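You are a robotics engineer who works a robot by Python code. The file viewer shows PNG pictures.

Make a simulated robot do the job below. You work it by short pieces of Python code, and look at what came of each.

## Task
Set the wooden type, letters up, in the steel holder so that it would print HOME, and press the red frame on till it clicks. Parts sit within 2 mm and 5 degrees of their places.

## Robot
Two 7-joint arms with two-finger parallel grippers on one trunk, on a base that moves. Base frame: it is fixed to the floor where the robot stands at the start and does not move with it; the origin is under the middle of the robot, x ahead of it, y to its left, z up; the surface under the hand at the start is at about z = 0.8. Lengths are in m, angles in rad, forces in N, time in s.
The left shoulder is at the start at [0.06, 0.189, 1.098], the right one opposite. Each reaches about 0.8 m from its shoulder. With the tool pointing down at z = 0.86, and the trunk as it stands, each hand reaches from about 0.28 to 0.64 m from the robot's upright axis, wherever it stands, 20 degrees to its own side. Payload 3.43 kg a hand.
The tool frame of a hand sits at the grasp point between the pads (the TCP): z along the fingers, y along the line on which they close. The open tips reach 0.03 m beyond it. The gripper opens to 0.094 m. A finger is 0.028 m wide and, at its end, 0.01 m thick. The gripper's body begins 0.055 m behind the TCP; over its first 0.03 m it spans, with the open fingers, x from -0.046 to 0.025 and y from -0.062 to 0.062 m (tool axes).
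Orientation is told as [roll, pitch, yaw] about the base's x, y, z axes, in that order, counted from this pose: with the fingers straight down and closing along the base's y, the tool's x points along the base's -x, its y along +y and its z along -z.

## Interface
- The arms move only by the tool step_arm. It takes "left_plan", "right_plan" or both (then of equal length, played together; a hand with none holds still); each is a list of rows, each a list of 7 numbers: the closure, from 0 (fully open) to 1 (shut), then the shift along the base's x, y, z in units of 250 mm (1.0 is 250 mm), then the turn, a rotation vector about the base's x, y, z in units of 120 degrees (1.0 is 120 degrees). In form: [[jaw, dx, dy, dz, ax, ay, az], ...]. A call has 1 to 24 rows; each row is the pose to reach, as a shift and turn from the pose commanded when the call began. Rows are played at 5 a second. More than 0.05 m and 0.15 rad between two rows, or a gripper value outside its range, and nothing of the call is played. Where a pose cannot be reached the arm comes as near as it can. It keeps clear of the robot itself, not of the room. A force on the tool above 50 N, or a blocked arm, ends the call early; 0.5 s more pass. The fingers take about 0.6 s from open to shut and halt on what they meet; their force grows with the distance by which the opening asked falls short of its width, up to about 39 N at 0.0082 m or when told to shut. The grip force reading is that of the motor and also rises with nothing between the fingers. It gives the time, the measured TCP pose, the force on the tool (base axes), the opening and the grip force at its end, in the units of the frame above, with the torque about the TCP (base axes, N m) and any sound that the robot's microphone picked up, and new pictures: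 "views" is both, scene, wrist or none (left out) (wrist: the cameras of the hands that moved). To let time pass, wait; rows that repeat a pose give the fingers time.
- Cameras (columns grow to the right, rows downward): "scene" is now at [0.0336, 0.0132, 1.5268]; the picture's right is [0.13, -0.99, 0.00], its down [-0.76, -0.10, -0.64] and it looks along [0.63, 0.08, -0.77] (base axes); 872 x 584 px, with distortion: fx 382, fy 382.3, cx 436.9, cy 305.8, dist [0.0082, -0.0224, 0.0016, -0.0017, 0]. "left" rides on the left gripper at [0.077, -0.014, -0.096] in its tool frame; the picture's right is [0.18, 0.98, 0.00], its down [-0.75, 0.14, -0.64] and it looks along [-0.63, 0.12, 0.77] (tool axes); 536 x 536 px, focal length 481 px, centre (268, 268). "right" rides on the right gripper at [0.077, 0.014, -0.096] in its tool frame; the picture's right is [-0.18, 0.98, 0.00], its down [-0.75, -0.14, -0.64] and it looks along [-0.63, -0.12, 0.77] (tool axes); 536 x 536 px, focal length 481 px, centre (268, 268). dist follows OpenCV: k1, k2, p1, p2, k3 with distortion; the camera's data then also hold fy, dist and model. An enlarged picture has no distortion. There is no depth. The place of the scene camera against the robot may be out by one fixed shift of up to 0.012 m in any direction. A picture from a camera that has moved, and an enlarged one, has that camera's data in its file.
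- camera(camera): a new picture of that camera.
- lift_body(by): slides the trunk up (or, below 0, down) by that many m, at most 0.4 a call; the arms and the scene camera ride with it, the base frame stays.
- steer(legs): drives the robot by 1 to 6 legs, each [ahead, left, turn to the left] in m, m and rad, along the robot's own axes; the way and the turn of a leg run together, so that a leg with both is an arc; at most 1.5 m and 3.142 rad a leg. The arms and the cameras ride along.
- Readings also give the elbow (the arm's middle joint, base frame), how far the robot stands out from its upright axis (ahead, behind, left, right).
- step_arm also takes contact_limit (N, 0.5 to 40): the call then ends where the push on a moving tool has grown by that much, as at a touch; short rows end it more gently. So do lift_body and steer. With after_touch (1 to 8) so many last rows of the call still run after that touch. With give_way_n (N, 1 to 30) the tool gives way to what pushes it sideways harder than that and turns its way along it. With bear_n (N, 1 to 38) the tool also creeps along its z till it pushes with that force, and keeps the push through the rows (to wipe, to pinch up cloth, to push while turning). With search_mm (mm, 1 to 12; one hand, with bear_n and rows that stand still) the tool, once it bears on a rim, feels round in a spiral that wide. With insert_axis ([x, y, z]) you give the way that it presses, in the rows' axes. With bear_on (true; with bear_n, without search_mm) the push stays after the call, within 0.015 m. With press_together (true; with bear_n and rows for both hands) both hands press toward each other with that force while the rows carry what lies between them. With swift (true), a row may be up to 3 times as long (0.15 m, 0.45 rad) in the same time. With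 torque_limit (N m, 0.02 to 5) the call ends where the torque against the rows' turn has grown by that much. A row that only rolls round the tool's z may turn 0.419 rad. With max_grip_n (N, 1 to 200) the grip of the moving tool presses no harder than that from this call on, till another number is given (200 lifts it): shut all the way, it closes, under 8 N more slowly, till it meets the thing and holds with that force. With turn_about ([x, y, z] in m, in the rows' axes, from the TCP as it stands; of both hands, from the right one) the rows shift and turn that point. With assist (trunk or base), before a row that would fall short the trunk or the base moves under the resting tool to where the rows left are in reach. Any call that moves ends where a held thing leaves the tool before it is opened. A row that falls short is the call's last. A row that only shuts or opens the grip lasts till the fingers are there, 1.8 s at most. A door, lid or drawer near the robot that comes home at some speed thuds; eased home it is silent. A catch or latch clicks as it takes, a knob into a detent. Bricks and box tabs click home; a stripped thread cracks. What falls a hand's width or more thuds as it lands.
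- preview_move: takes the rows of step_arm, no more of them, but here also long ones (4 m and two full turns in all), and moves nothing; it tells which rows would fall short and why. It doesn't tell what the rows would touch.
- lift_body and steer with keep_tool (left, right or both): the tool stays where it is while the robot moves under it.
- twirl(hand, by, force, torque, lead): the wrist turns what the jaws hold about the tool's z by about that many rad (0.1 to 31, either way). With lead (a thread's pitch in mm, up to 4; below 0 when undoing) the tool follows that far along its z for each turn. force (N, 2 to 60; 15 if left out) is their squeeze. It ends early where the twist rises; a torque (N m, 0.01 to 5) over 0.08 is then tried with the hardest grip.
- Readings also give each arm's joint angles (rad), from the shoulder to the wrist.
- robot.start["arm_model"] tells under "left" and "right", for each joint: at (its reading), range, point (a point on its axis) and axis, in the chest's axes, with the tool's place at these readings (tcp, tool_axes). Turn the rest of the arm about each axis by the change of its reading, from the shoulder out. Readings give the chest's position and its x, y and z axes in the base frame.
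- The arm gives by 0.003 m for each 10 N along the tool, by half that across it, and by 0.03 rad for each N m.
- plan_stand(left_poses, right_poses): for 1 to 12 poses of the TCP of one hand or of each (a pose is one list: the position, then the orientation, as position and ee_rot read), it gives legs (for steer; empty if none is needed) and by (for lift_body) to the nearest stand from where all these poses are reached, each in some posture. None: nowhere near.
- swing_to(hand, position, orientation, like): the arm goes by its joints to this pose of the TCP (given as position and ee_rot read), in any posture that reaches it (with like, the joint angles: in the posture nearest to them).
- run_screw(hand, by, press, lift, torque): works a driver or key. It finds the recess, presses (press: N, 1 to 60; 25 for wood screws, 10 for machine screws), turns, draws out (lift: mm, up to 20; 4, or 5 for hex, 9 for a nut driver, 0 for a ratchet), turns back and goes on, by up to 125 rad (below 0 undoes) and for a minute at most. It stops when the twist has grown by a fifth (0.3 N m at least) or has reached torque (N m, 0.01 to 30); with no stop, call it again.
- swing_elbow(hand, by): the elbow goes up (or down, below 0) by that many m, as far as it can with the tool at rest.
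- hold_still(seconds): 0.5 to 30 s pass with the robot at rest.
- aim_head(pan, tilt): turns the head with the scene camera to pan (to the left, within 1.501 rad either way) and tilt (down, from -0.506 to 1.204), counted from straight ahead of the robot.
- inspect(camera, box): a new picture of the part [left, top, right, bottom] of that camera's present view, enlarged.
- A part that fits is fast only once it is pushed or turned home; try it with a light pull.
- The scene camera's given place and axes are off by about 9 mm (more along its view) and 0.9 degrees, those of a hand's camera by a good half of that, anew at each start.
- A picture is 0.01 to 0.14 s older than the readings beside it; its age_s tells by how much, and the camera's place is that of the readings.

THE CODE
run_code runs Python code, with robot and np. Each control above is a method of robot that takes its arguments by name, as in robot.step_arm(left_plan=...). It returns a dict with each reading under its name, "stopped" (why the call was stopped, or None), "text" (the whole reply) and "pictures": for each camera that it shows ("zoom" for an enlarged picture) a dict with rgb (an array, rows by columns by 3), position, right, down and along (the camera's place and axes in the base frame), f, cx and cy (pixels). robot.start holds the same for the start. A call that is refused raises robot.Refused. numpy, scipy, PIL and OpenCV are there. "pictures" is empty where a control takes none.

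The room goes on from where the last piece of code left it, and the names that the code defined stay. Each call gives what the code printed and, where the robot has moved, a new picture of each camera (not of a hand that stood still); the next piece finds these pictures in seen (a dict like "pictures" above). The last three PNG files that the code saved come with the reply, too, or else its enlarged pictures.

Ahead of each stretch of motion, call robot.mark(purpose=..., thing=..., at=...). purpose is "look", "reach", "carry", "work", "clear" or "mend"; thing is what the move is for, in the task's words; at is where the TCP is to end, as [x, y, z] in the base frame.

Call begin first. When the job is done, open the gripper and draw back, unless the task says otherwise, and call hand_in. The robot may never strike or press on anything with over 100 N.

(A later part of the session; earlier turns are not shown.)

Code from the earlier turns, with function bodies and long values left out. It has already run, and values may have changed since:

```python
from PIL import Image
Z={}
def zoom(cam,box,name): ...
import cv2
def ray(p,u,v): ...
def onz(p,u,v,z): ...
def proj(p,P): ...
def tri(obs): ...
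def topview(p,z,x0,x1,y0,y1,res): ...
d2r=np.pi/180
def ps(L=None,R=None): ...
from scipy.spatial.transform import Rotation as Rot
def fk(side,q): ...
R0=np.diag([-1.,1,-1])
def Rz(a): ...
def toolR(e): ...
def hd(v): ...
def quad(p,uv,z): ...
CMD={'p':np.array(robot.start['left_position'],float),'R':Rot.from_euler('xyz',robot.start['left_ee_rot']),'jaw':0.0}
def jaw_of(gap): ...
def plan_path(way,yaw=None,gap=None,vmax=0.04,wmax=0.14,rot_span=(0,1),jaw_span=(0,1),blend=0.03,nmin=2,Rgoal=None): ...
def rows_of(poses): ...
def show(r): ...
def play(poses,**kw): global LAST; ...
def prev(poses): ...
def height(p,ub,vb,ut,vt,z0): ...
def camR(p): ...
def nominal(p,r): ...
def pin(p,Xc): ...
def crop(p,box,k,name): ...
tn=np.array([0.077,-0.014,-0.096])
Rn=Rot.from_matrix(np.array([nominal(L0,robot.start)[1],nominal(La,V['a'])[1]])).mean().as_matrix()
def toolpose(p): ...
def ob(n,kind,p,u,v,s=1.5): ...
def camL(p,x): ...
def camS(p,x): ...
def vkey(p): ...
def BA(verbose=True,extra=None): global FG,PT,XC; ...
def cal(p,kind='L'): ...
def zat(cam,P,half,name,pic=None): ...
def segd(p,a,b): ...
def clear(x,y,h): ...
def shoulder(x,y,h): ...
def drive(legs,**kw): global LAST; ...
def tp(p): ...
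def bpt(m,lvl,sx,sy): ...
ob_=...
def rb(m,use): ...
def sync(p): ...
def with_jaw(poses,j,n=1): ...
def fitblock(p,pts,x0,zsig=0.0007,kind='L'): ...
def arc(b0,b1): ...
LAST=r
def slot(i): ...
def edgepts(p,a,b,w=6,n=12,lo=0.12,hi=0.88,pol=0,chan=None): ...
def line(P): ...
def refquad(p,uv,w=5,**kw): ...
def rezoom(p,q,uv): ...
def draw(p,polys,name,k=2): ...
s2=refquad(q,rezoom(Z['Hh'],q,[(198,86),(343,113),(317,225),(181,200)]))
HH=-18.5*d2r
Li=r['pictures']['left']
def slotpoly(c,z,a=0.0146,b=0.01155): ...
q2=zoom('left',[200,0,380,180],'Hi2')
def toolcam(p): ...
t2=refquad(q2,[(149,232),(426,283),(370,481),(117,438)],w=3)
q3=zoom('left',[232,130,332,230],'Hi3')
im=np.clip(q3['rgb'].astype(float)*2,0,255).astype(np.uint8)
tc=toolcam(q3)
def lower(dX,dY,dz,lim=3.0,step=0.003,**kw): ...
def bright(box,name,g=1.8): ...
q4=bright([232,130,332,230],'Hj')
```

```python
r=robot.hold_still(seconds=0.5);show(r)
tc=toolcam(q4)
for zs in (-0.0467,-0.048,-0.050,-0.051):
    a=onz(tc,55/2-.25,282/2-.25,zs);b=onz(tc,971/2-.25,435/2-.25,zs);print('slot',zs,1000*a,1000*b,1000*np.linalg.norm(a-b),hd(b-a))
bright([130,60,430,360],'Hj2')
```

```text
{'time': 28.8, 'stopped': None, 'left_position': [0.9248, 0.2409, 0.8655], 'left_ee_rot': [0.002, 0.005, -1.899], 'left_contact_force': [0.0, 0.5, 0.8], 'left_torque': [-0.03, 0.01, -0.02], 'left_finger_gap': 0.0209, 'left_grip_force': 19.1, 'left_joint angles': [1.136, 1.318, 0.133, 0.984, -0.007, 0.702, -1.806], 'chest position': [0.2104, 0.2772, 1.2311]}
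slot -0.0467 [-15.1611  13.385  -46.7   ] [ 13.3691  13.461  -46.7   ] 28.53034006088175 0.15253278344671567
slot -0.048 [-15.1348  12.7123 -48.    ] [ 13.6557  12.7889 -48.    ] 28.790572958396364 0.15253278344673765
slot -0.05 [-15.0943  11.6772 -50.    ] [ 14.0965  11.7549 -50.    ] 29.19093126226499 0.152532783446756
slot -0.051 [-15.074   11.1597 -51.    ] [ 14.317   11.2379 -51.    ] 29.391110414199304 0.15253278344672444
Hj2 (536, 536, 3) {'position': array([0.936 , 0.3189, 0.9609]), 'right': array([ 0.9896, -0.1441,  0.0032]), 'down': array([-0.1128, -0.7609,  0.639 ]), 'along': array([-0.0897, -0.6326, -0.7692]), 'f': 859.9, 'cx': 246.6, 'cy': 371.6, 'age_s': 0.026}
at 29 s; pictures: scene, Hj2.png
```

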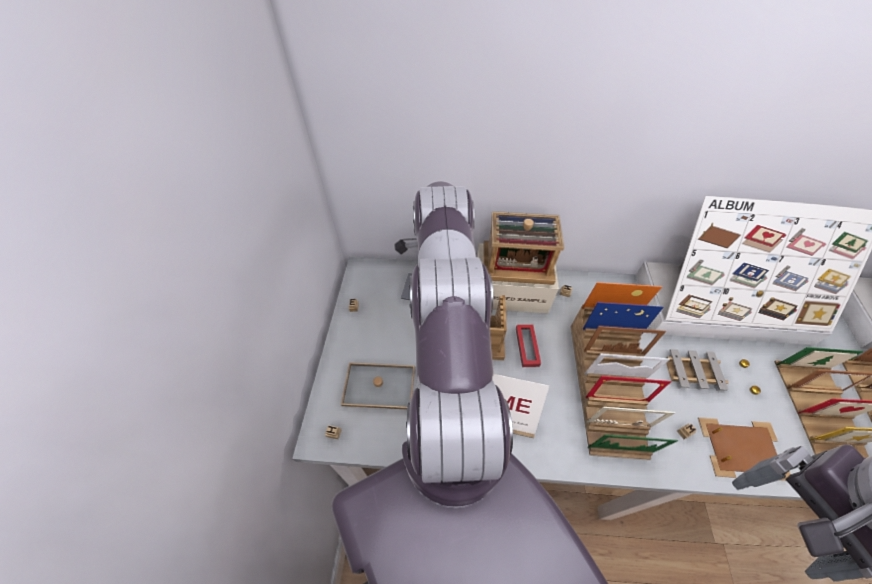

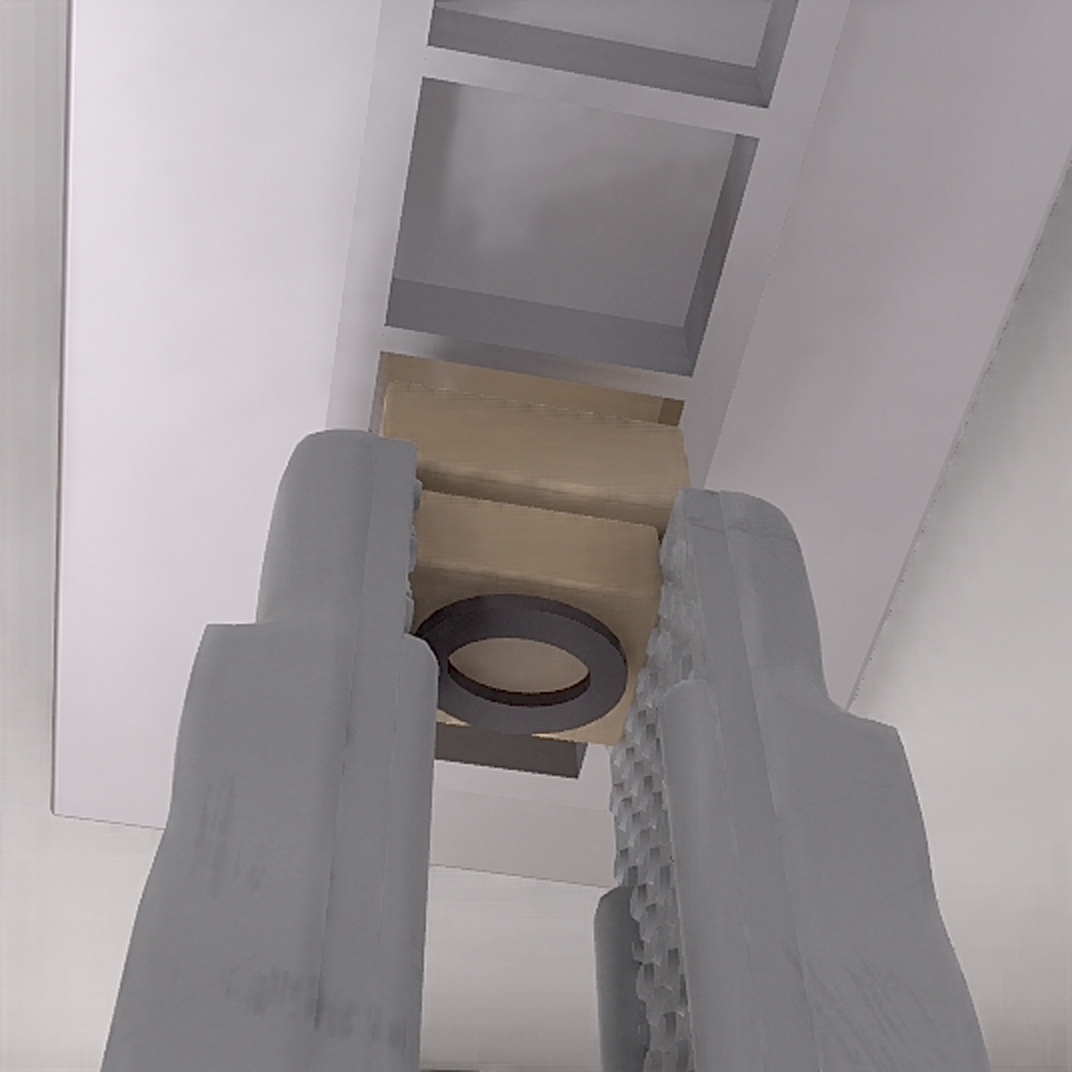

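```python
def nudge(dX,dY,dz=0.0,dyaw=0.0):
    d=Rz(HH)@[dX,dY,dz]
    poses=[(CMD['jaw'],CMD['p']+d*f,Rot.from_euler('z',dyaw*f)*CMD['R'],CMD['yaw']+dyaw*f) for f in (0.6,1.0)]
    r=play(poses,views='wrist');tp(r['pictures']['left']);return r
r=nudge(-0.0007,0.0027,0.0004)
q5=bright([232,130,332,230],'Hk')
```

```text
{'time': 29.6, 'stopped': None, 'left_position': [0.9233, 0.2442, 0.8649], 'left_ee_rot': [0.003, 0.005, -1.905], 'left_contact_force': [0.9, 0.0, 0.1], 'left_torque': [0.0, 0.01, -0.02], 'left_finger_gap': 0.0209, 'left_grip_force': 18.9, 'left_joint angles': [1.143, 1.314, 0.134, 0.988, -0.007, 0.7, -1.819], 'chest position': [0.2106, 0.2773, 1.2311]}
  > left joints allow a turn about the tool's z of: [1.047, -4.712]
  err mm [-1.1929  0.1174 -0.6   ]
tool [0.924  0.2439 0.8658] rpy deg [   0.0941    0.1779 -109.1222] cmd [0.9245 0.2441 0.8655]
Hk (536, 536, 3) {'position': array([0.9357, 0.321 , 0.962 ]), 'right': array([ 0.989 , -0.1474,  0.0024]), 'down': array([-0.1149, -0.7605,  0.6391]), 'along': array([-0.0924, -0.6324, -0.7691]), 'f': 2579.7, 'cx': 193.0, 'cy': 739.7, 'age_s': 0.026}
at 30 s; pictures: scene, left, Hk.png
```

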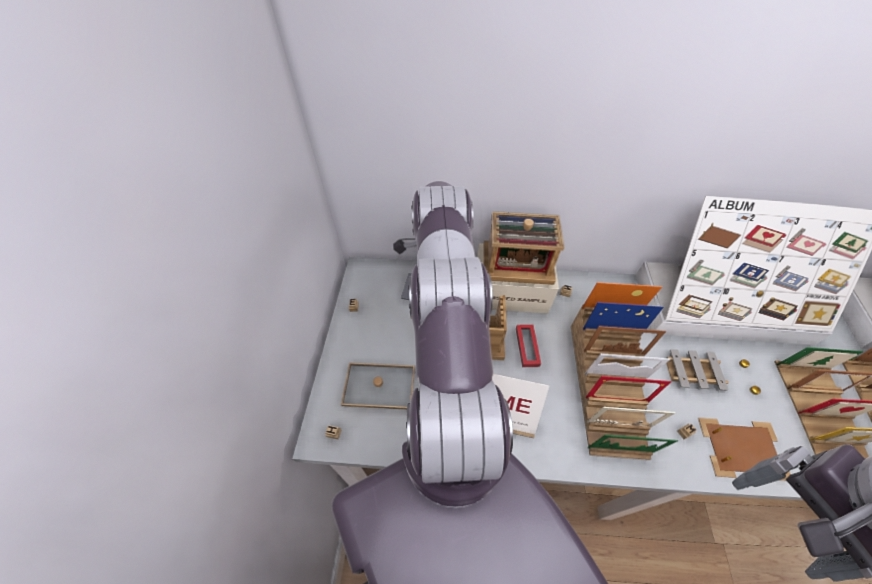

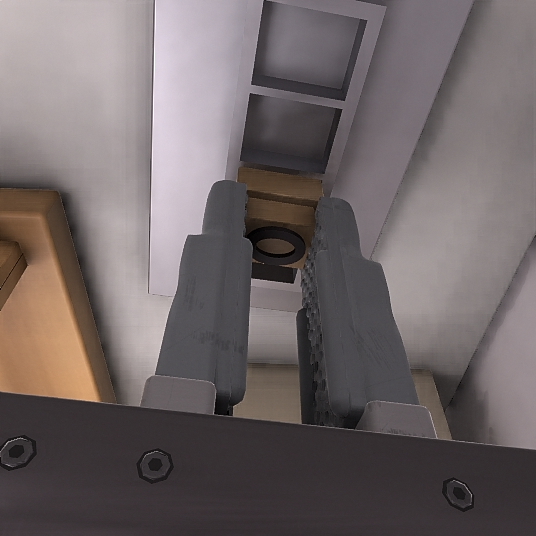

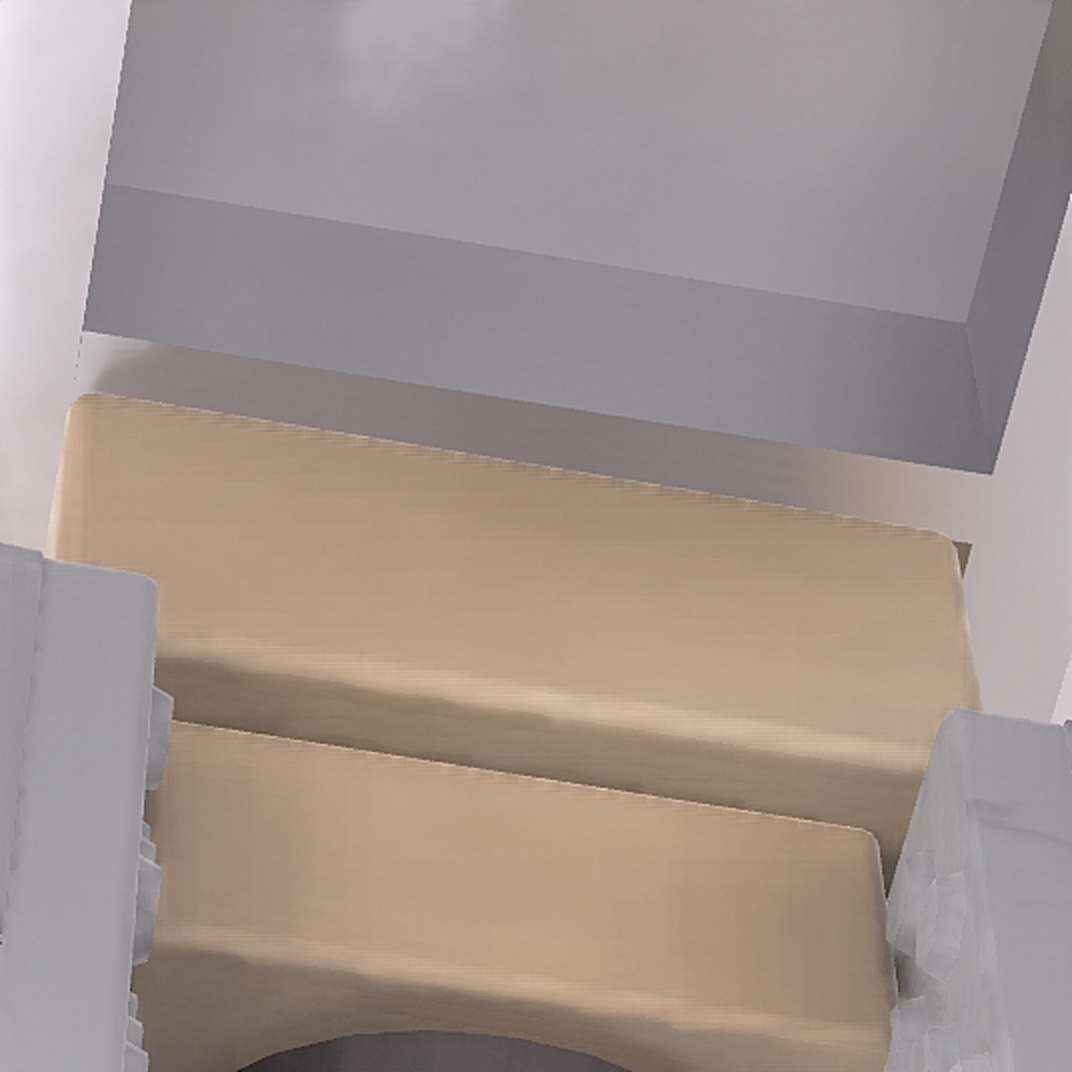

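```python
def edge2(q,uv,width):
    """two corner pixels (of the 2x picture) of a level edge of known length -> its middle and heading in the tool's level frame"""
    tc=toolcam(q);uv=np.array(uv,float)/2-.25;z=-0.047
    for _ in range(3):
        a=onz(tc,*uv[0],z);b=onz(tc,*uv[1],z);z=tc['position'][2]+(z-tc['position'][2])*width/np.linalg.norm(a-b)
    print(1000*(a+b)/2,round(hd(b-a),2));return (a+b)/2
eb=edge2(q5,[(71,387),(950,531)],0.02772)+[0.0001,0.00032,0]
edge2(q4,[(68,207),(993,364)],0.0286);edge2(q4,[(55,282),(971,435)],0.0286)
es=edge2(q5,[(83,329),(993,474)],0.0286)-[0,0.0024,0]
e=es-eb-[0,0.0003,0];print('offset',1000*e)
r=nudge(0.7*e[0],0.7*e[1],0.0)
q6=bright([232,130,332,230],'Hl')
```

```text
[ -0.3261  10.1337 -46.5122] 0.21
[ -0.819   15.7636 -47.0024] 0.09
[ -0.8541  13.243  -47.048 ] 0.15
[  0.2128  11.8341 -47.266 ] 0.57
offset [ 0.4388 -1.3195 -0.7539]
{'time': 30.1, 'stopped': None, 'left_position': [0.9237, 0.2432, 0.8658], 'left_ee_rot': [0.003, 0.005, -1.905], 'left_contact_force': [0.2, -0.8, -0.4], 'left_torque': [0.01, 0.0, -0.04], 'left_finger_gap': 0.0209, 'left_grip_force': 18.8, 'left_joint angles': [1.141, 1.316, 0.134, 0.986, -0.007, 0.7, -1.815], 'chest position': [0.2106, 0.2772, 1.2311]}
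  > left joints allow a turn about the tool's z of: [1.047, -4.712]
  err mm [-0.7911  0.0908  0.3   ]
tool [0.9243 0.2432 0.8645] rpy deg [   0.0434    0.2662 -109.1354] cmd [0.9245 0.2431 0.8655]
Hl (536, 536, 3) {'position': array([0.9361, 0.3201, 0.9608]), 'right': array([ 0.989 , -0.1476,  0.0018]), 'down': array([-0.1149, -0.7616,  0.6378]), 'along': array([-0.0928, -0.631 , -0.7701]), 'f': 2579.7, 'cx': 193.0, 'cy': 739.7, 'age_s': 0.023}
at 30 s; pictures: scene, Hl.png
```

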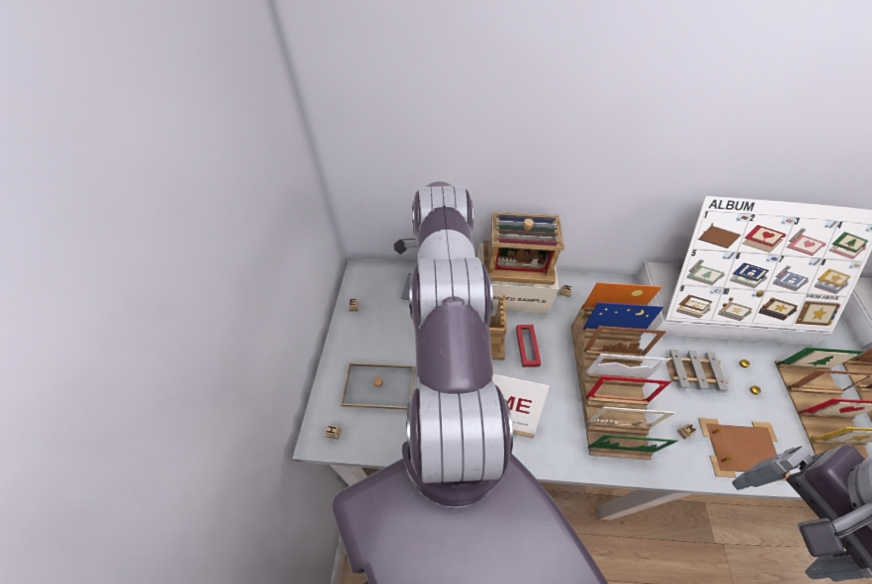

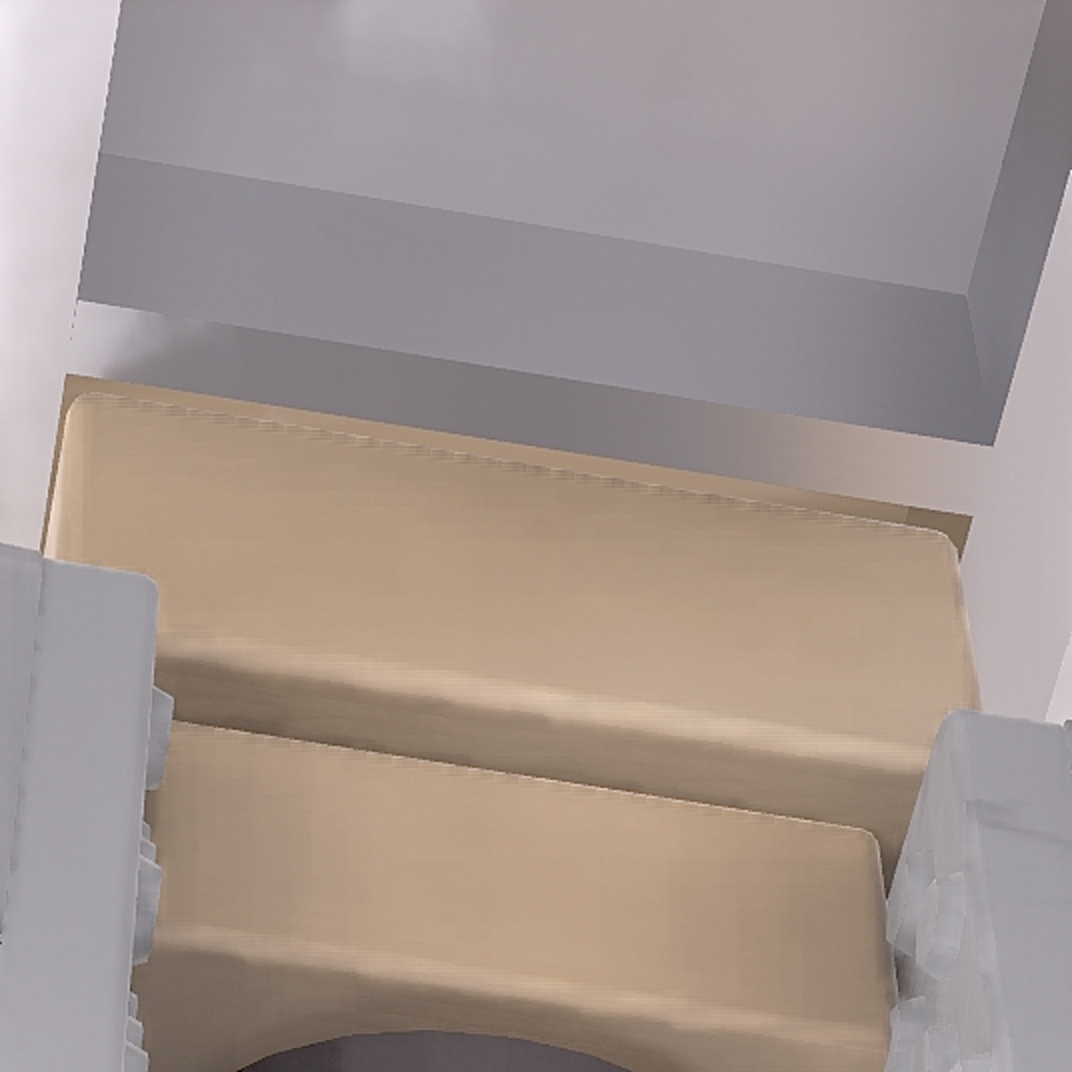

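```python
es=edge2(q6,[(66,373),(973,517)],0.0286);e=es-eb-[0,0.0003,0];print('offset',1000*e)
r=lower(0.6*e[0],0.6*e[1],-0.013,lim=4.0)
q7=bright([232,130,332,230],'Hm')
```

```text
[ -0.0948  10.4463 -46.9119] 0.55
offset [ 0.1313 -0.3073 -0.3997]
{'time': 31.7, 'stopped': "stopped in row 5 (left hand): the force on the tool changed by as much as was asked; the commanded pose now lies on the row's line, as far along as the tool got", 'left_position': [0.9248, 0.2427, 0.8552], 'left_ee_rot': [0.003, 0.005, -1.905], 'left_contact_force': [-0.4, 0.7, -0.7], 'left_torque': [-0.02, -0.05, 0.04], 'left_finger_gap': 0.0209, 'left_grip_force': 18.7, 'left_joint angles': [1.14, 1.349, 0.131, 0.958, -0.007, 0.7, -1.815], 'chest position': [0.2103, 0.2774, 1.2311]}
  > left joints allow a turn about the tool's z of: [1.047, -4.712]
  > stopped in row 5 (left hand): the force on the tool changed by as much as was asked; the commanded pose now lies on the row's line, as far along as the tool got
STOPPED
tool [0.924  0.2422 0.8543] rpy deg [   0.0068    0.235  -109.1615] cmd [0.9248 0.2427 0.8552]
Hm (536, 536, 3) {'position': array([0.9359, 0.3192, 0.9506]), 'right': array([ 0.989 , -0.1481,  0.0011]), 'down': array([-0.1147, -0.7614,  0.6381]), 'along': array([-0.0937, -0.6313, -0.7699]), 'f': 2579.7, 'cx': 193.0, 'cy': 739.7, 'age_s': 0.043}
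at 32 s; pictures: scene, left, Hm.png
```

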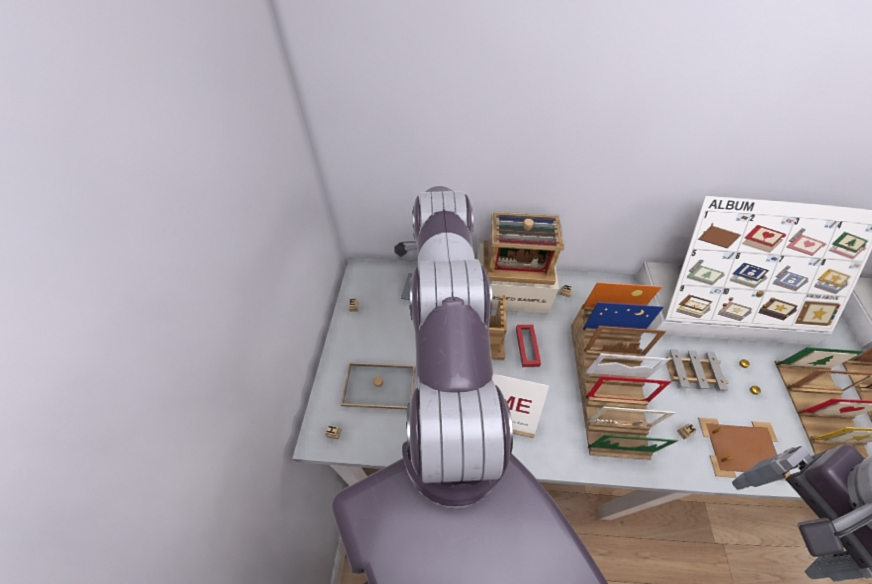

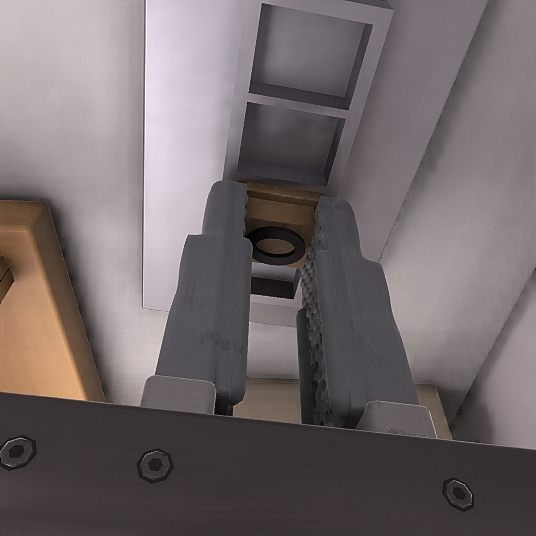

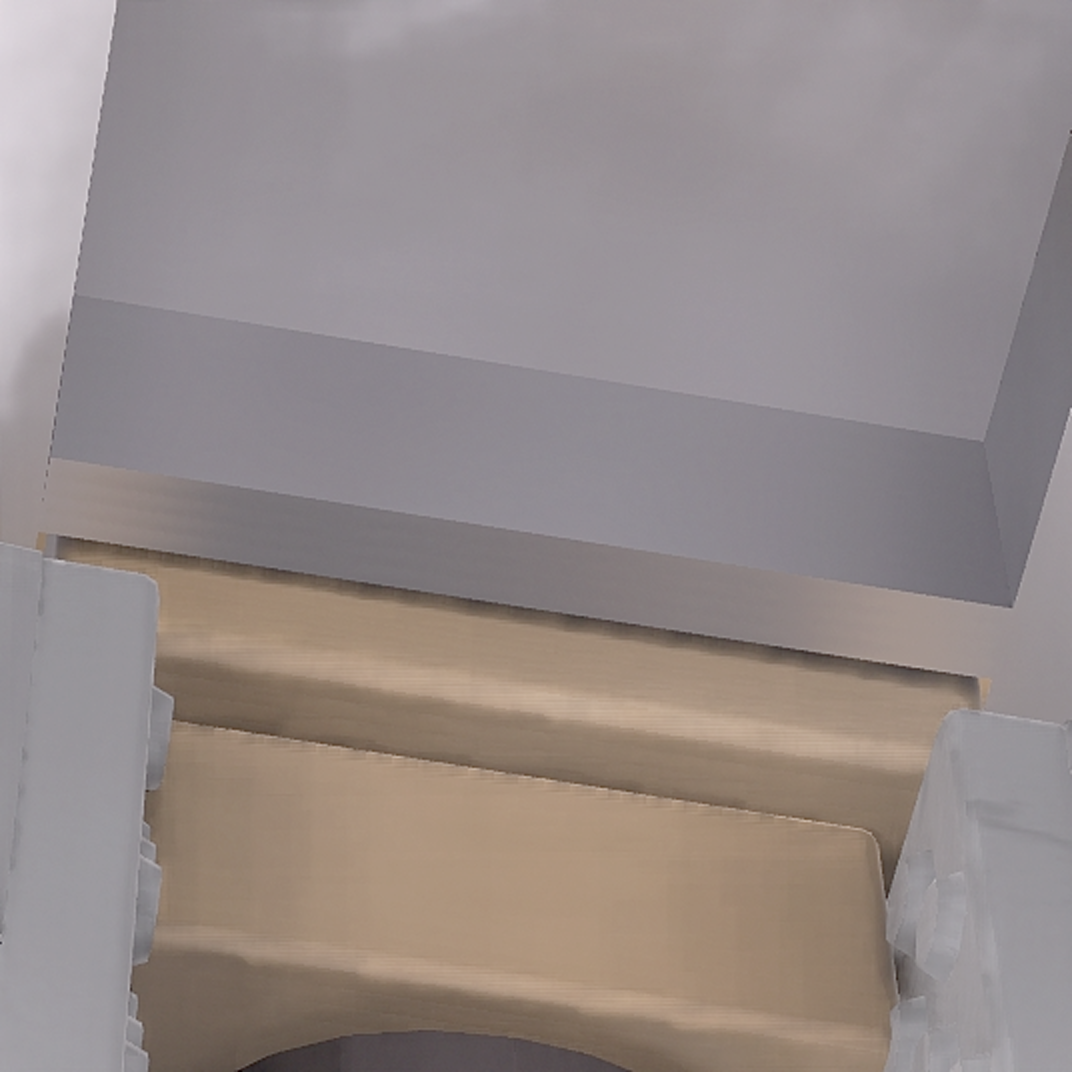

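```python
Sm=seen['scene']
ps=[zoom('scene',[331,290,376,320],'E3'),zoom('scene',[310,416,355,446],'H3'),zoom('scene',[665,416,710,446],'M3'),zoom('scene',[486,318,570,374],'fr3')]
im=np.vstack([np.hstack([ps[0]['rgb'],ps[1]['rgb']]),np.hstack([ps[2]['rgb'],ps[3]['rgb']])])
Image.fromarray(im).save('all.png')
zoom('scene',[480,270,780,470],'rack3')
zoom('scene',[240,240,480,480],'left3')
```

```text
E3 (583, 872, 3) {'position': array([0.2765, 0.3232, 1.6529]), 'right': array([-0.1245, -0.9922,  0.0002]), 'down': array([-0.8079,  0.1013, -0.5805]), 'along': array([ 0.576 , -0.0724, -0.8142]), 'f': 4952.4, 'cx': 1515.6, 'cy': 302.5, 'age_s': 0.02}
H3 (583, 872, 3) {'position': array([0.2765, 0.3232, 1.6529]), 'right': array([-0.1245, -0.9922,  0.0002]), 'down': array([-0.8079,  0.1013, -0.5805]), 'along': array([ 0.576 , -0.0724, -0.8142]), 'f': 4952.4, 'cx': 1784.3, 'cy': -1324.1, 'age_s': 0.02}
M3 (583, 872, 3) {'position': array([0.2765, 0.3232, 1.6529]), 'right': array([-0.1245, -0.9922,  0.0002]), 'down': array([-0.8079,  0.1013, -0.5805]), 'along': array([ 0.576 , -0.0724, -0.8142]), 'f': 4952.4, 'cx': -2830.3, 'cy': -1332.5, 'age_s': 0.02}
fr3 (583, 872, 3) {'position': array([0.2765, 0.3232, 1.6529]), 'right': array([-0.1245, -0.9922,  0.0002]), 'down': array([-0.8079,  0.1013, -0.5805]), 'along': array([ 0.576 , -0.0724, -0.8142]), 'f': 3957.3, 'cx': -508.3, 'cy': -123.8, 'age_s': 0.02}
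rack3 (583, 872, 3) {'position': array([0.2765, 0.3232, 1.6529]), 'right': array([-0.1245, -0.9922,  0.0002]), 'down': array([-0.8079,  0.1013, -0.5805]), 'along': array([ 0.576 , -0.0724, -0.8142]), 'f': 1086.7, 'cx': -122.8, 'cy': 107.3, 'age_s': 0.02}
left3 (583, 872, 3) {'position': array([0.2765, 0.3232, 1.6529]), 'right': array([-0.1245, -0.9922,  0.0002]), 'down': array([-0.8079,  0.1013, -0.5805]), 'along': array([ 0.576 , -0.0724, -0.8142]), 'f': 931.1, 'cx': 622.6, 'cy': 160.2, 'age_s': 0.02}
at 32 s; pictures: all.png, rack3.png, left3.png
```

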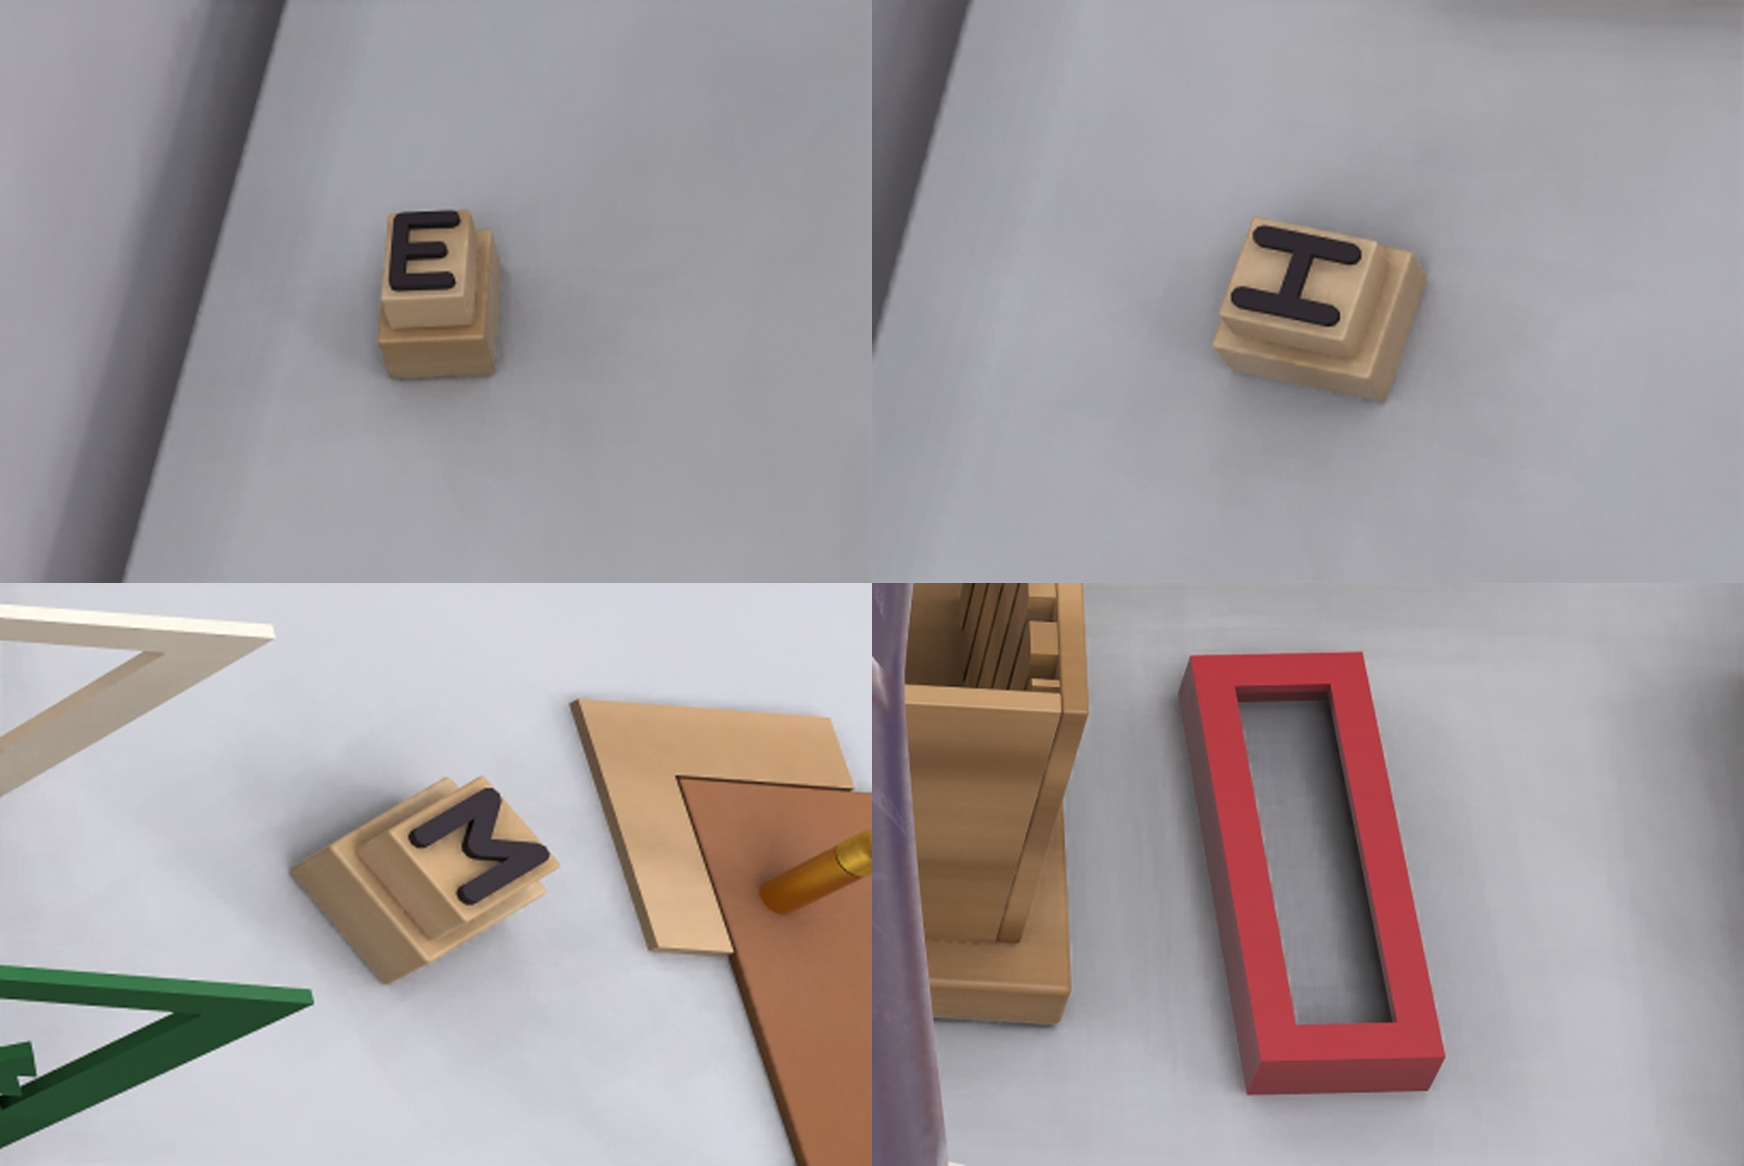

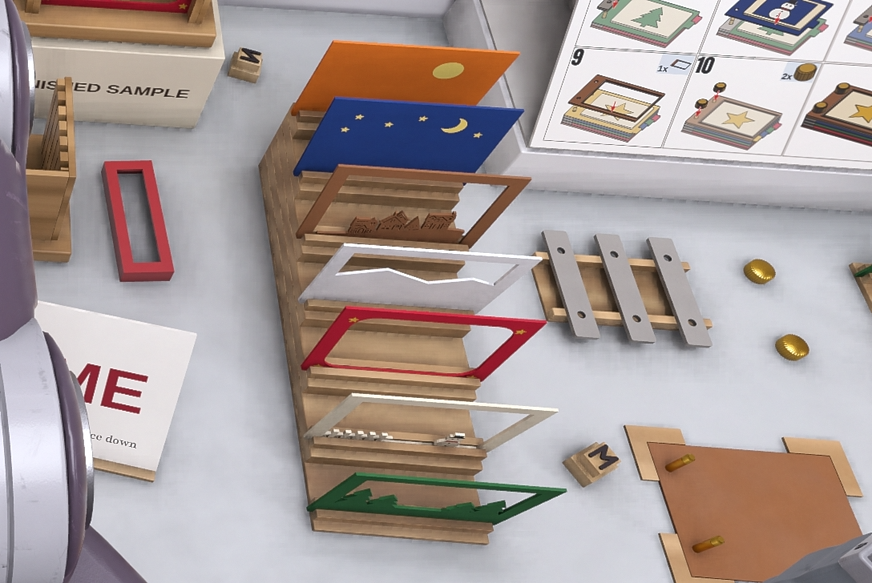

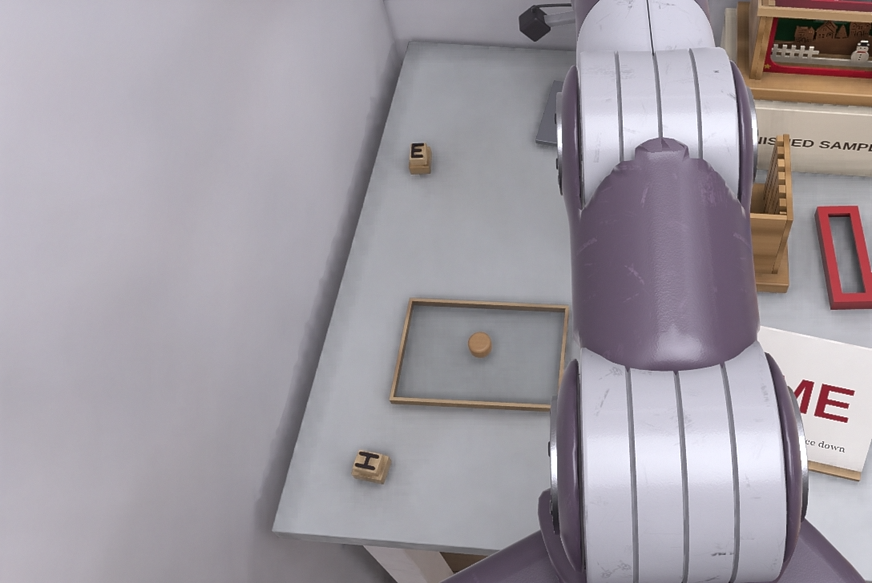

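```python
ztop=0.825
cS=lambda n: cal(Z[n],'S')
Ec=quad(cS('E3'),[(388,212),(470,209),(466,295),(381,298)],ztop).mean(0)
Hc=quad(cS('H3'),[(1254-872,217),(1378-872,241),(1346-872,340),(1219-872,315)],ztop).mean(0)
Mc=quad(cS('M3'),[(388,829-583),(481,775-583),(561,866-583),(466,921-583)],ztop).mean(0)
Fq=quad(cS('fr3'),[(1190-872,656-583),(1363-872,652-583),(1446-872,1056-583),(1260-872,1061-583)],0.818)
quad(cS('fr3'),[(1235-872,687-583),(1330-872,684-583),(1397-872,1022-583),(1296-872,1024-583)],0.818)
print(height(cS('fr3'),1428-872,1090-583,1446-872,1056-583,0.80))
def vplane(p,u,v):
    o,d=ray(cal(p,'S'),u,v);n=np.array([-d[1],d[0]]);return n,n@o[:2]
n1,c1=vplane(Z['z1'],172,60);n2,c2=vplane(Z['left3'],397,40)
corner=np.linalg.solve([n1,n2],[c1,c2]);print('corner',corner)
print('table',[onz(cS('left3'),u,v,0.8) for u,v in [(408,41),(272,531)]])
for n,a,b in [('green R',(566,489),(748,247)),('green L',(358,473),(648,352)),('cream R',(557,408),(707,210)),('cream L',(351,394),(604,309)),('red R',(547,320),(662,169)),('red L',(345,307),(555,266)),('blue L',(334,97),(432,151)),('or L',(333,41),(400,115)),('post',(690,459),(789,167)),('card',(196,333),(488,374)),('boxR',(70,77),(243,293))]:
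    print(n,tri([(cS('rack3'),*a),(cS('mid'),*b)]))
```

```text
c [0.9028 0.4701 0.825 ] [(np.float64(16.9), np.float64(-94.9)), (np.float64(22.0), np.float64(177.4)), (np.float64(17.3), np.float64(84.9)), (np.float64(21.9), np.float64(-3.7))]
c [0.5665 0.5155 0.825 ] [(np.float64(21.7), np.float64(-108.2)), (np.float64(16.6), np.float64(162.7)), (np.float64(22.0), np.float64(71.8)), (np.float64(16.6), np.float64(-18.3))]
c [ 0.466  -0.2523  0.825 ] [(np.float64(21.0), np.float64(-72.0)), (np.float64(16.9), np.float64(-161.6)), (np.float64(21.2), np.float64(107.6)), (np.float64(16.8), np.float64(17.7))]
c [0.7214 0.0368 0.818 ] [(np.float64(43.3), np.float64(-96.0)), (np.float64(111.7), np.float64(174.0)), (np.float64(43.5), np.float64(84.2)), (np.float64(111.8), np.float64(-6.1))]
c [0.7214 0.0368 0.818 ] [(np.float64(23.7), np.float64(-95.4)), (np.float64(93.4), np.float64(174.0)), (np.float64(23.7), np.float64(83.7)), (np.float64(93.1), np.float64(-6.0))]
(array([0.6639, 0.0213, 0.8   ]), array([0.6637, 0.021 , 0.8179]))
corner [1.0872 0.4974]
table [array([1.0923, 0.4858, 0.8   ]), array([0.5248, 0.6023, 0.8   ])]
green R (array([ 0.4447, -0.1953,  0.8599]), [0.005296675065499545, 0.005296675065499611])
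green L (array([ 0.4732, -0.0485,  0.8682]), [0.005541039725676192, 0.005541039725676173])
cream R (array([ 0.4963, -0.2054,  0.8782]), [0.004967603248208488, 0.004967603248208237])
cream L (array([ 0.5276, -0.0621,  0.8781]), [0.00684607440293408, 0.006846074402933987])
red R (array([ 0.5574, -0.2218,  0.8912]), [0.00434478685107804, 0.004344786851077887])
red L (array([ 0.585 , -0.0715,  0.8998]), [0.00550220074713359, 0.005502200747133562])
blue L (array([ 0.733 , -0.0984,  0.9594]), [0.004074509039489073, 0.0040745090394888875])
or L (array([ 0.7844, -0.116 ,  0.9647]), [0.004898054246495084, 0.004898054246495274])
post (array([ 0.4712, -0.3584,  0.7813]), [0.007069583814424236, 0.007069583814424307])
card (array([0.5921, 0.034 , 0.8659]), [0.004549290318653414, 0.004549290318653593])
boxR (array([0.8299, 0.0805, 0.8913]), [0.005295003074901522, 0.005295003074901634])
at 32 s; pictures: none, as the robot has not moved
```

```python
for n,a,b in [('green R',(566,489),(541,423)),('green L',(358,473),(275,347)),('card',(196,333),(145,167))]:
    print(n,tri([(cS('rack3'),*a),(cS('rack'),*b)]))
def boxpts(x,y,z,n=4): return np.array([(a,b,c) for a in np.linspace(*x,n) for b in np.linspace(*y,n+2) for c in np.linspace(*z,n)])
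TOOL=np.vstack([boxpts((-0.014,0.014),(-0.035,0.035),(-0.055,0.047)),boxpts((-0.047,0.03),(-0.06,0.06),(-0.115,-0.055)),boxpts((0.07,0.127),(-0.045,0.01),(-0.135,-0.08)),
   [(0.06*np.cos(a),0.06*np.sin(a),-0.205) for a in np.linspace(0,6.28,20)]])
TH=-11.5*d2r
def obox(c,half,top,h=TH): return (np.array(c),np.array(half),top,h)
OBST=dict(shadowbox=obox((0.765,0.174),(0.052,0.08),0.925),pedestal=obox((0.905,0.035),(0.072,0.10),0.91),sample=obox((0.90,0.035),(0.062,0.09),1.06),
   card=obox((0.585,0.15),(0.03,0.105),0.922,-20*d2r),rack_lo=obox((0.49,-0.10),(0.075,0.078),0.935),rack_hi=obox((0.66,-0.135),(0.11,0.078),1.01))
def clearance(poses,extra=None):
    pts=TOOL if extra is None else np.vstack([TOOL,extra]);out={}
    seq=[(0,CMD['p'],CMD['R'],0)]+list(poses)
    for i in range(1,len(seq)):
      for f in (0.5,1):
        p=seq[i-1][1]*(1-f)+seq[i][1]*f;W=p+pts@(seq[i][2].as_matrix()@R0).T
        ds=dict(lwall=(0.708-W[:,:2]@[0.201,0.9796]).min(),bwall=(0.975-W[:,:2]@[0.9796,-0.201]).min())
        for k,(c,hf,top,h) in OBST.items():
            l=np.abs((W[:,:2]-c)@Rz(h)[:2,:2])-hf;q=np.c_[l,W[:,2]-top]
            ds[k]=(np.linalg.norm(np.maximum(q,0),axis=1)+np.minimum(q.max(1),0)).min()
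        for k,v in ds.items():
            if k not in out or v<out[k][0]: out[k]=(round(float(v),3),i)
    print({k:v for k,v in out.items() if v[0]<0.08})
SLOT3=np.array([0.9243,0.2426]) # TCP with the O seated
p0=CMD['p'].copy()
way=[[p0[0],p0[1],0.915],[0.86,0.37,0.95],[0.68,0.43,0.95],[0.565,0.513,0.93],[0.565,0.513,0.88]]
j0=CMD['jaw'];CMD['jaw']=jaw_of(0.038)
pp=plan_path(way,yaw=-18.3*d2r,rot_span=(0.2,0.85),blend=0.04,vmax=0.045);CMD['jaw']=j0
clearance(pp);prev(pp)
```

```text
green R (array([ 0.4319, -0.1637,  0.901 ]), [0.0003402755366461041, 0.00034027553664616546])
green L (array([ 0.4591, -0.0262,  0.9051]), [0.0008642290273121777, 0.0008642290273121707])
card (array([0.5685, 0.0554, 0.9143]), [0.0005149267431184217, 0.0005149267431186771])
{'lwall': (0.029, 17), 'bwall': (0.055, 1), 'shadowbox': (0.025, 1), 'pedestal': (0.054, 1), 'sample': (0.06, 1)}
17 every row is in reach
at 32 s; pictures: scene
```

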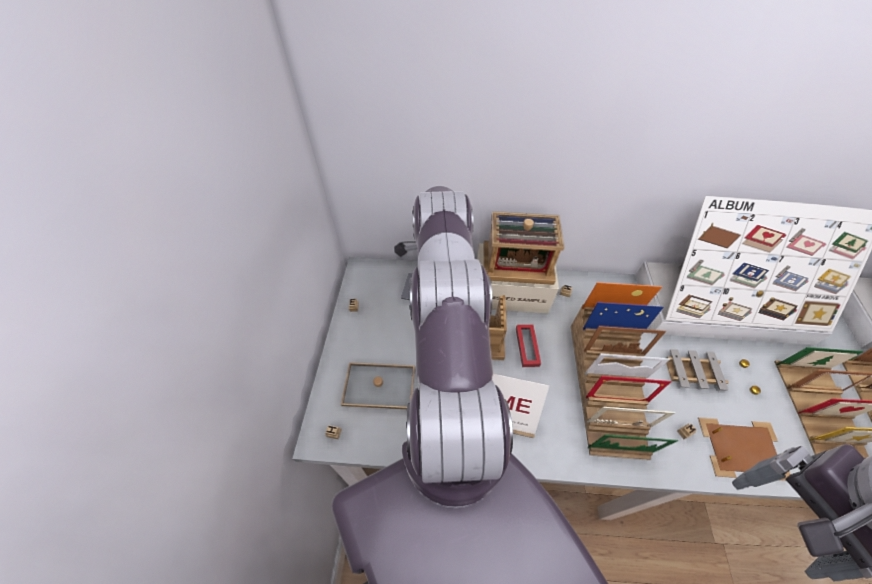

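```python
def release(thing,up=0.04,gap=0.038):
    robot.mark(purpose="clear",thing=thing,at=list(CMD['p']+[0,0,up]))
    j=jaw_of(gap);ps=[(j,CMD['p']+[0,0,z],CMD['R'],CMD['yaw']) for z in (0,0.3*up,up)]
    return play(ps)
r=release("wooden type O")
assert not r['stopped'] and r['left_finger_gap']>0.034
robot.mark(purpose="reach",thing="wooden type H",at=[0.565,0.513,0.846])
pp=plan_path([[0.86,0.37,0.955]]+way[2:],yaw=-18.3*d2r,rot_span=(0.1,0.85),blend=0.04,vmax=0.045);clearance(pp)
r=play(pp,views='both');Ln=r['pictures']['left'];tp(Ln)
zat('left',[0.565,0.513,0.817],70,'Hn',Ln)
zat('scene',[0.93,0.255,0.82],26,'hO',r['pictures']['scene'])
```

```text
{'time': 33.0, 'stopped': None, 'left_position': [0.9222, 0.2423, 0.8954], 'left_ee_rot': [0.003, 0.005, -1.905], 'left_contact_force': [1.0, -0.8, -0.3], 'left_torque': [0.03, 0.02, 0.02], 'left_finger_gap': 0.0381, 'left_grip_force': 0.1, 'left_joint angles': [1.14, 1.227, 0.145, 1.047, -0.007, 0.717, -1.813], 'chest position': [0.21, 0.2772, 1.2311]}
  > left joints allow a turn about the tool's z of: [1.047, -4.712]
  err mm [-2.6 -0.4  0.2]
{'lwall': (0.029, 16), 'bwall': (0.061, 1), 'shadowbox': (0.035, 1), 'pedestal': (0.075, 1), 'sample': (0.072, 1)}
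{'time': 37.4, 'stopped': None, 'left_position': [0.5646, 0.5131, 0.8809], 'left_ee_rot': [0.001, 0.007, -0.325], 'left_contact_force': [-0.2, 0.2, 0.0], 'left_torque': [-0.02, 0.02, -0.04], 'left_finger_gap': 0.0381, 'left_grip_force': 0.1, 'left_joint angles': [2.178, 0.463, 1.005, 1.639, -0.209, 0.035, -1.07], 'chest position': [0.2085, 0.2785, 1.2298]}
  > left joints allow a turn about the tool's z of: [4.538, -4.189]
  err mm [-0.4  0.1  0.9]
tool [0.566  0.5118 0.8791] rpy deg [  0.1608   0.3244 -18.6259] cmd [0.565 0.513 0.88 ]
Hn (536, 536, 3) {'position': array([0.489 , 0.5227, 0.9755]), 'right': array([0.1389, 0.9903, 0.004 ]), 'down': array([ 0.7627, -0.1095,  0.6373]), 'along': array([ 0.6316, -0.0854, -0.7706]), 'f': 1842.6, 'cx': 233.5, 'cy': 627.9, 'age_s': 0.028}
hO (583, 872, 3) {'position': array([0.2749, 0.3245, 1.653 ]), 'right': array([-0.1245, -0.9922,  0.0009]), 'down': array([-0.8074,  0.1008, -0.5814]), 'along': array([ 0.5768, -0.0731, -0.8136]), 'f': 4268.2, 'cx': 490.6, 'cy': 501.6, 'age_s': 0.037}
at 37 s; pictures: scene, left, Hn.png, hO.png
```

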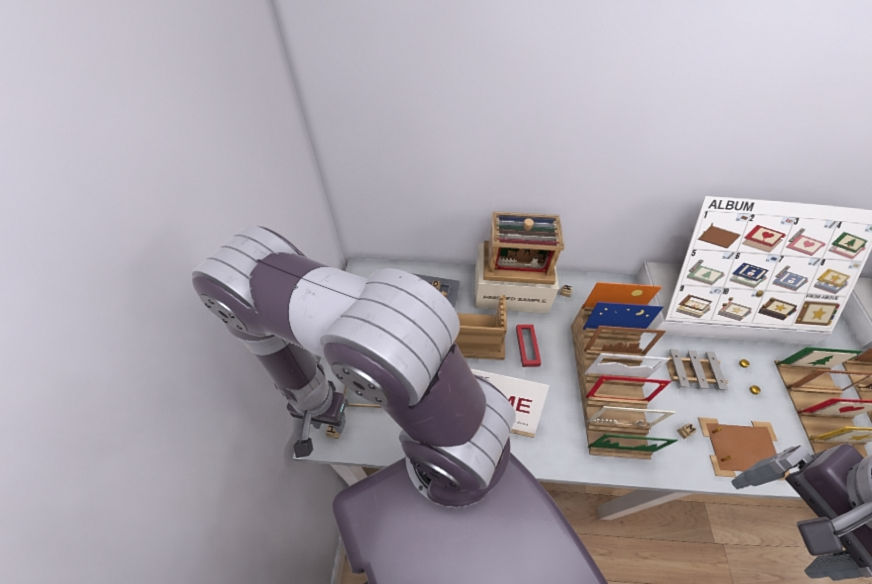

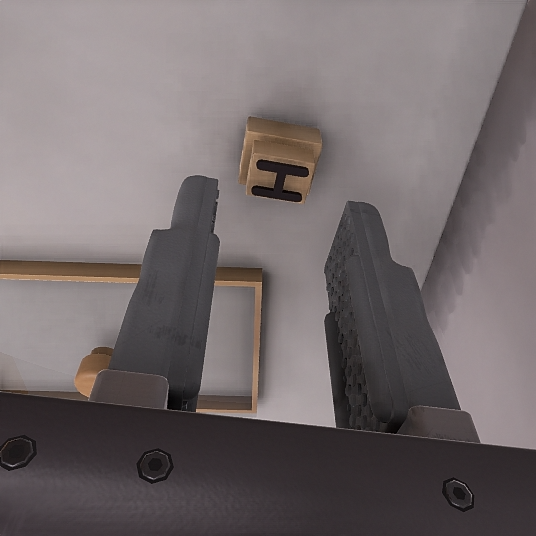

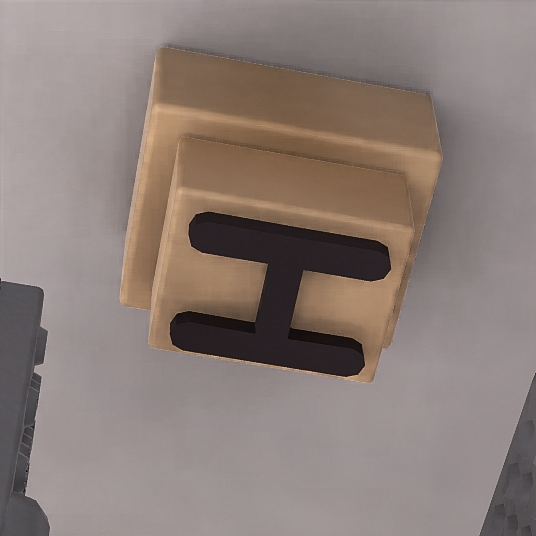

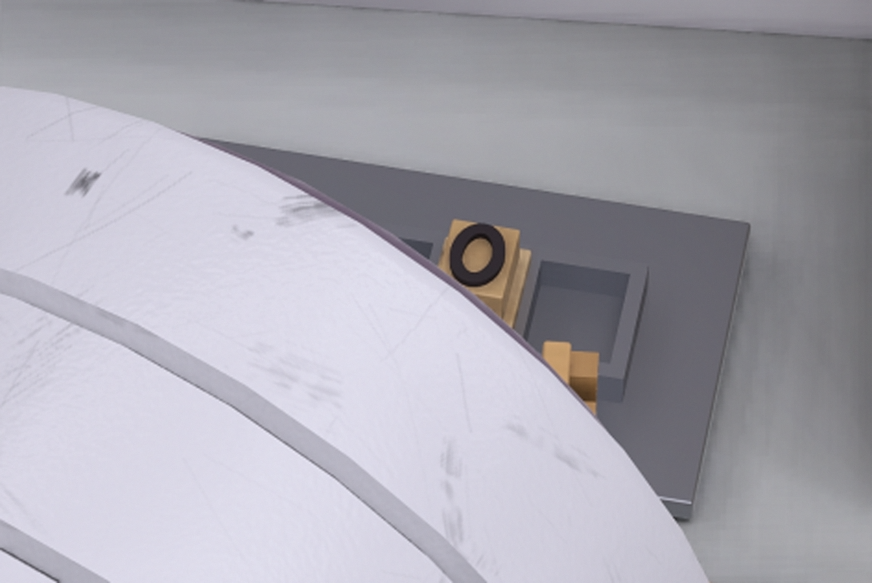

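```python
el=np.array(LAST['left_elbow']);print(el,0.708-el[:2]@[0.201,0.9796])
DIM=[0.01092,0.00831,0.01385,0.01071,0.01112,0.0252]
ptsH=[(0,-1,1,176,191),(0,1,1,415,229),(0,1,-1,371,384),(0,-1,-1,147,347),(1,-1,1,179,135),(1,1,1,405,173),(2,-1,1,152,104),(2,1,1,443,154),(2,-1,-1,119,305),(3,-1,1,158,46),(3,1,1,431,94)]
fitblock(Z['Hn'],ptsH,[0.565,0.513,0.825,72*d2r],0.01)
mH=fitblock(Z['Hn'],ptsH,[0.565,0.513,0.8245,72*d2r],0.001)
fitblock(Z['Oc'],[o[1:] for o in ob_ if o[0]=='Oc'],[0.607,0.307,0.825,-0.2],0.01)
print('table edge',[onz(cal(Ln),u,v,0.799)[:2]@[0.201,0.9796] for u,v in [(528,0),(420,290)]])
```

```text
[0.537  0.475  1.3544] 0.1347529999999999
block [0.5633 0.5141 0.8245] hd 71.37506417789048 rms 0.924588294370245
  in tool mm [ 3.0203  1.1163 54.6543] rel hd 0.0019161402228888846
block [0.5633 0.5141 0.8245] hd 71.3750414294079 rms 0.9244772781357782
  in tool mm [ 3.0221  1.1159 54.6507] rel hd 0.001893391740310335
block [0.6072 0.307  0.8255] hd -12.17514133109568 rms 1.152198050846438
  in tool mm [-0.0865  0.5993 56.5821] rel hd -2.163018184366944
table edge [np.float64(0.6941507198961996), np.float64(0.6926357688800379)]
at 37 s; pictures: none, as the robot has not moved
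```

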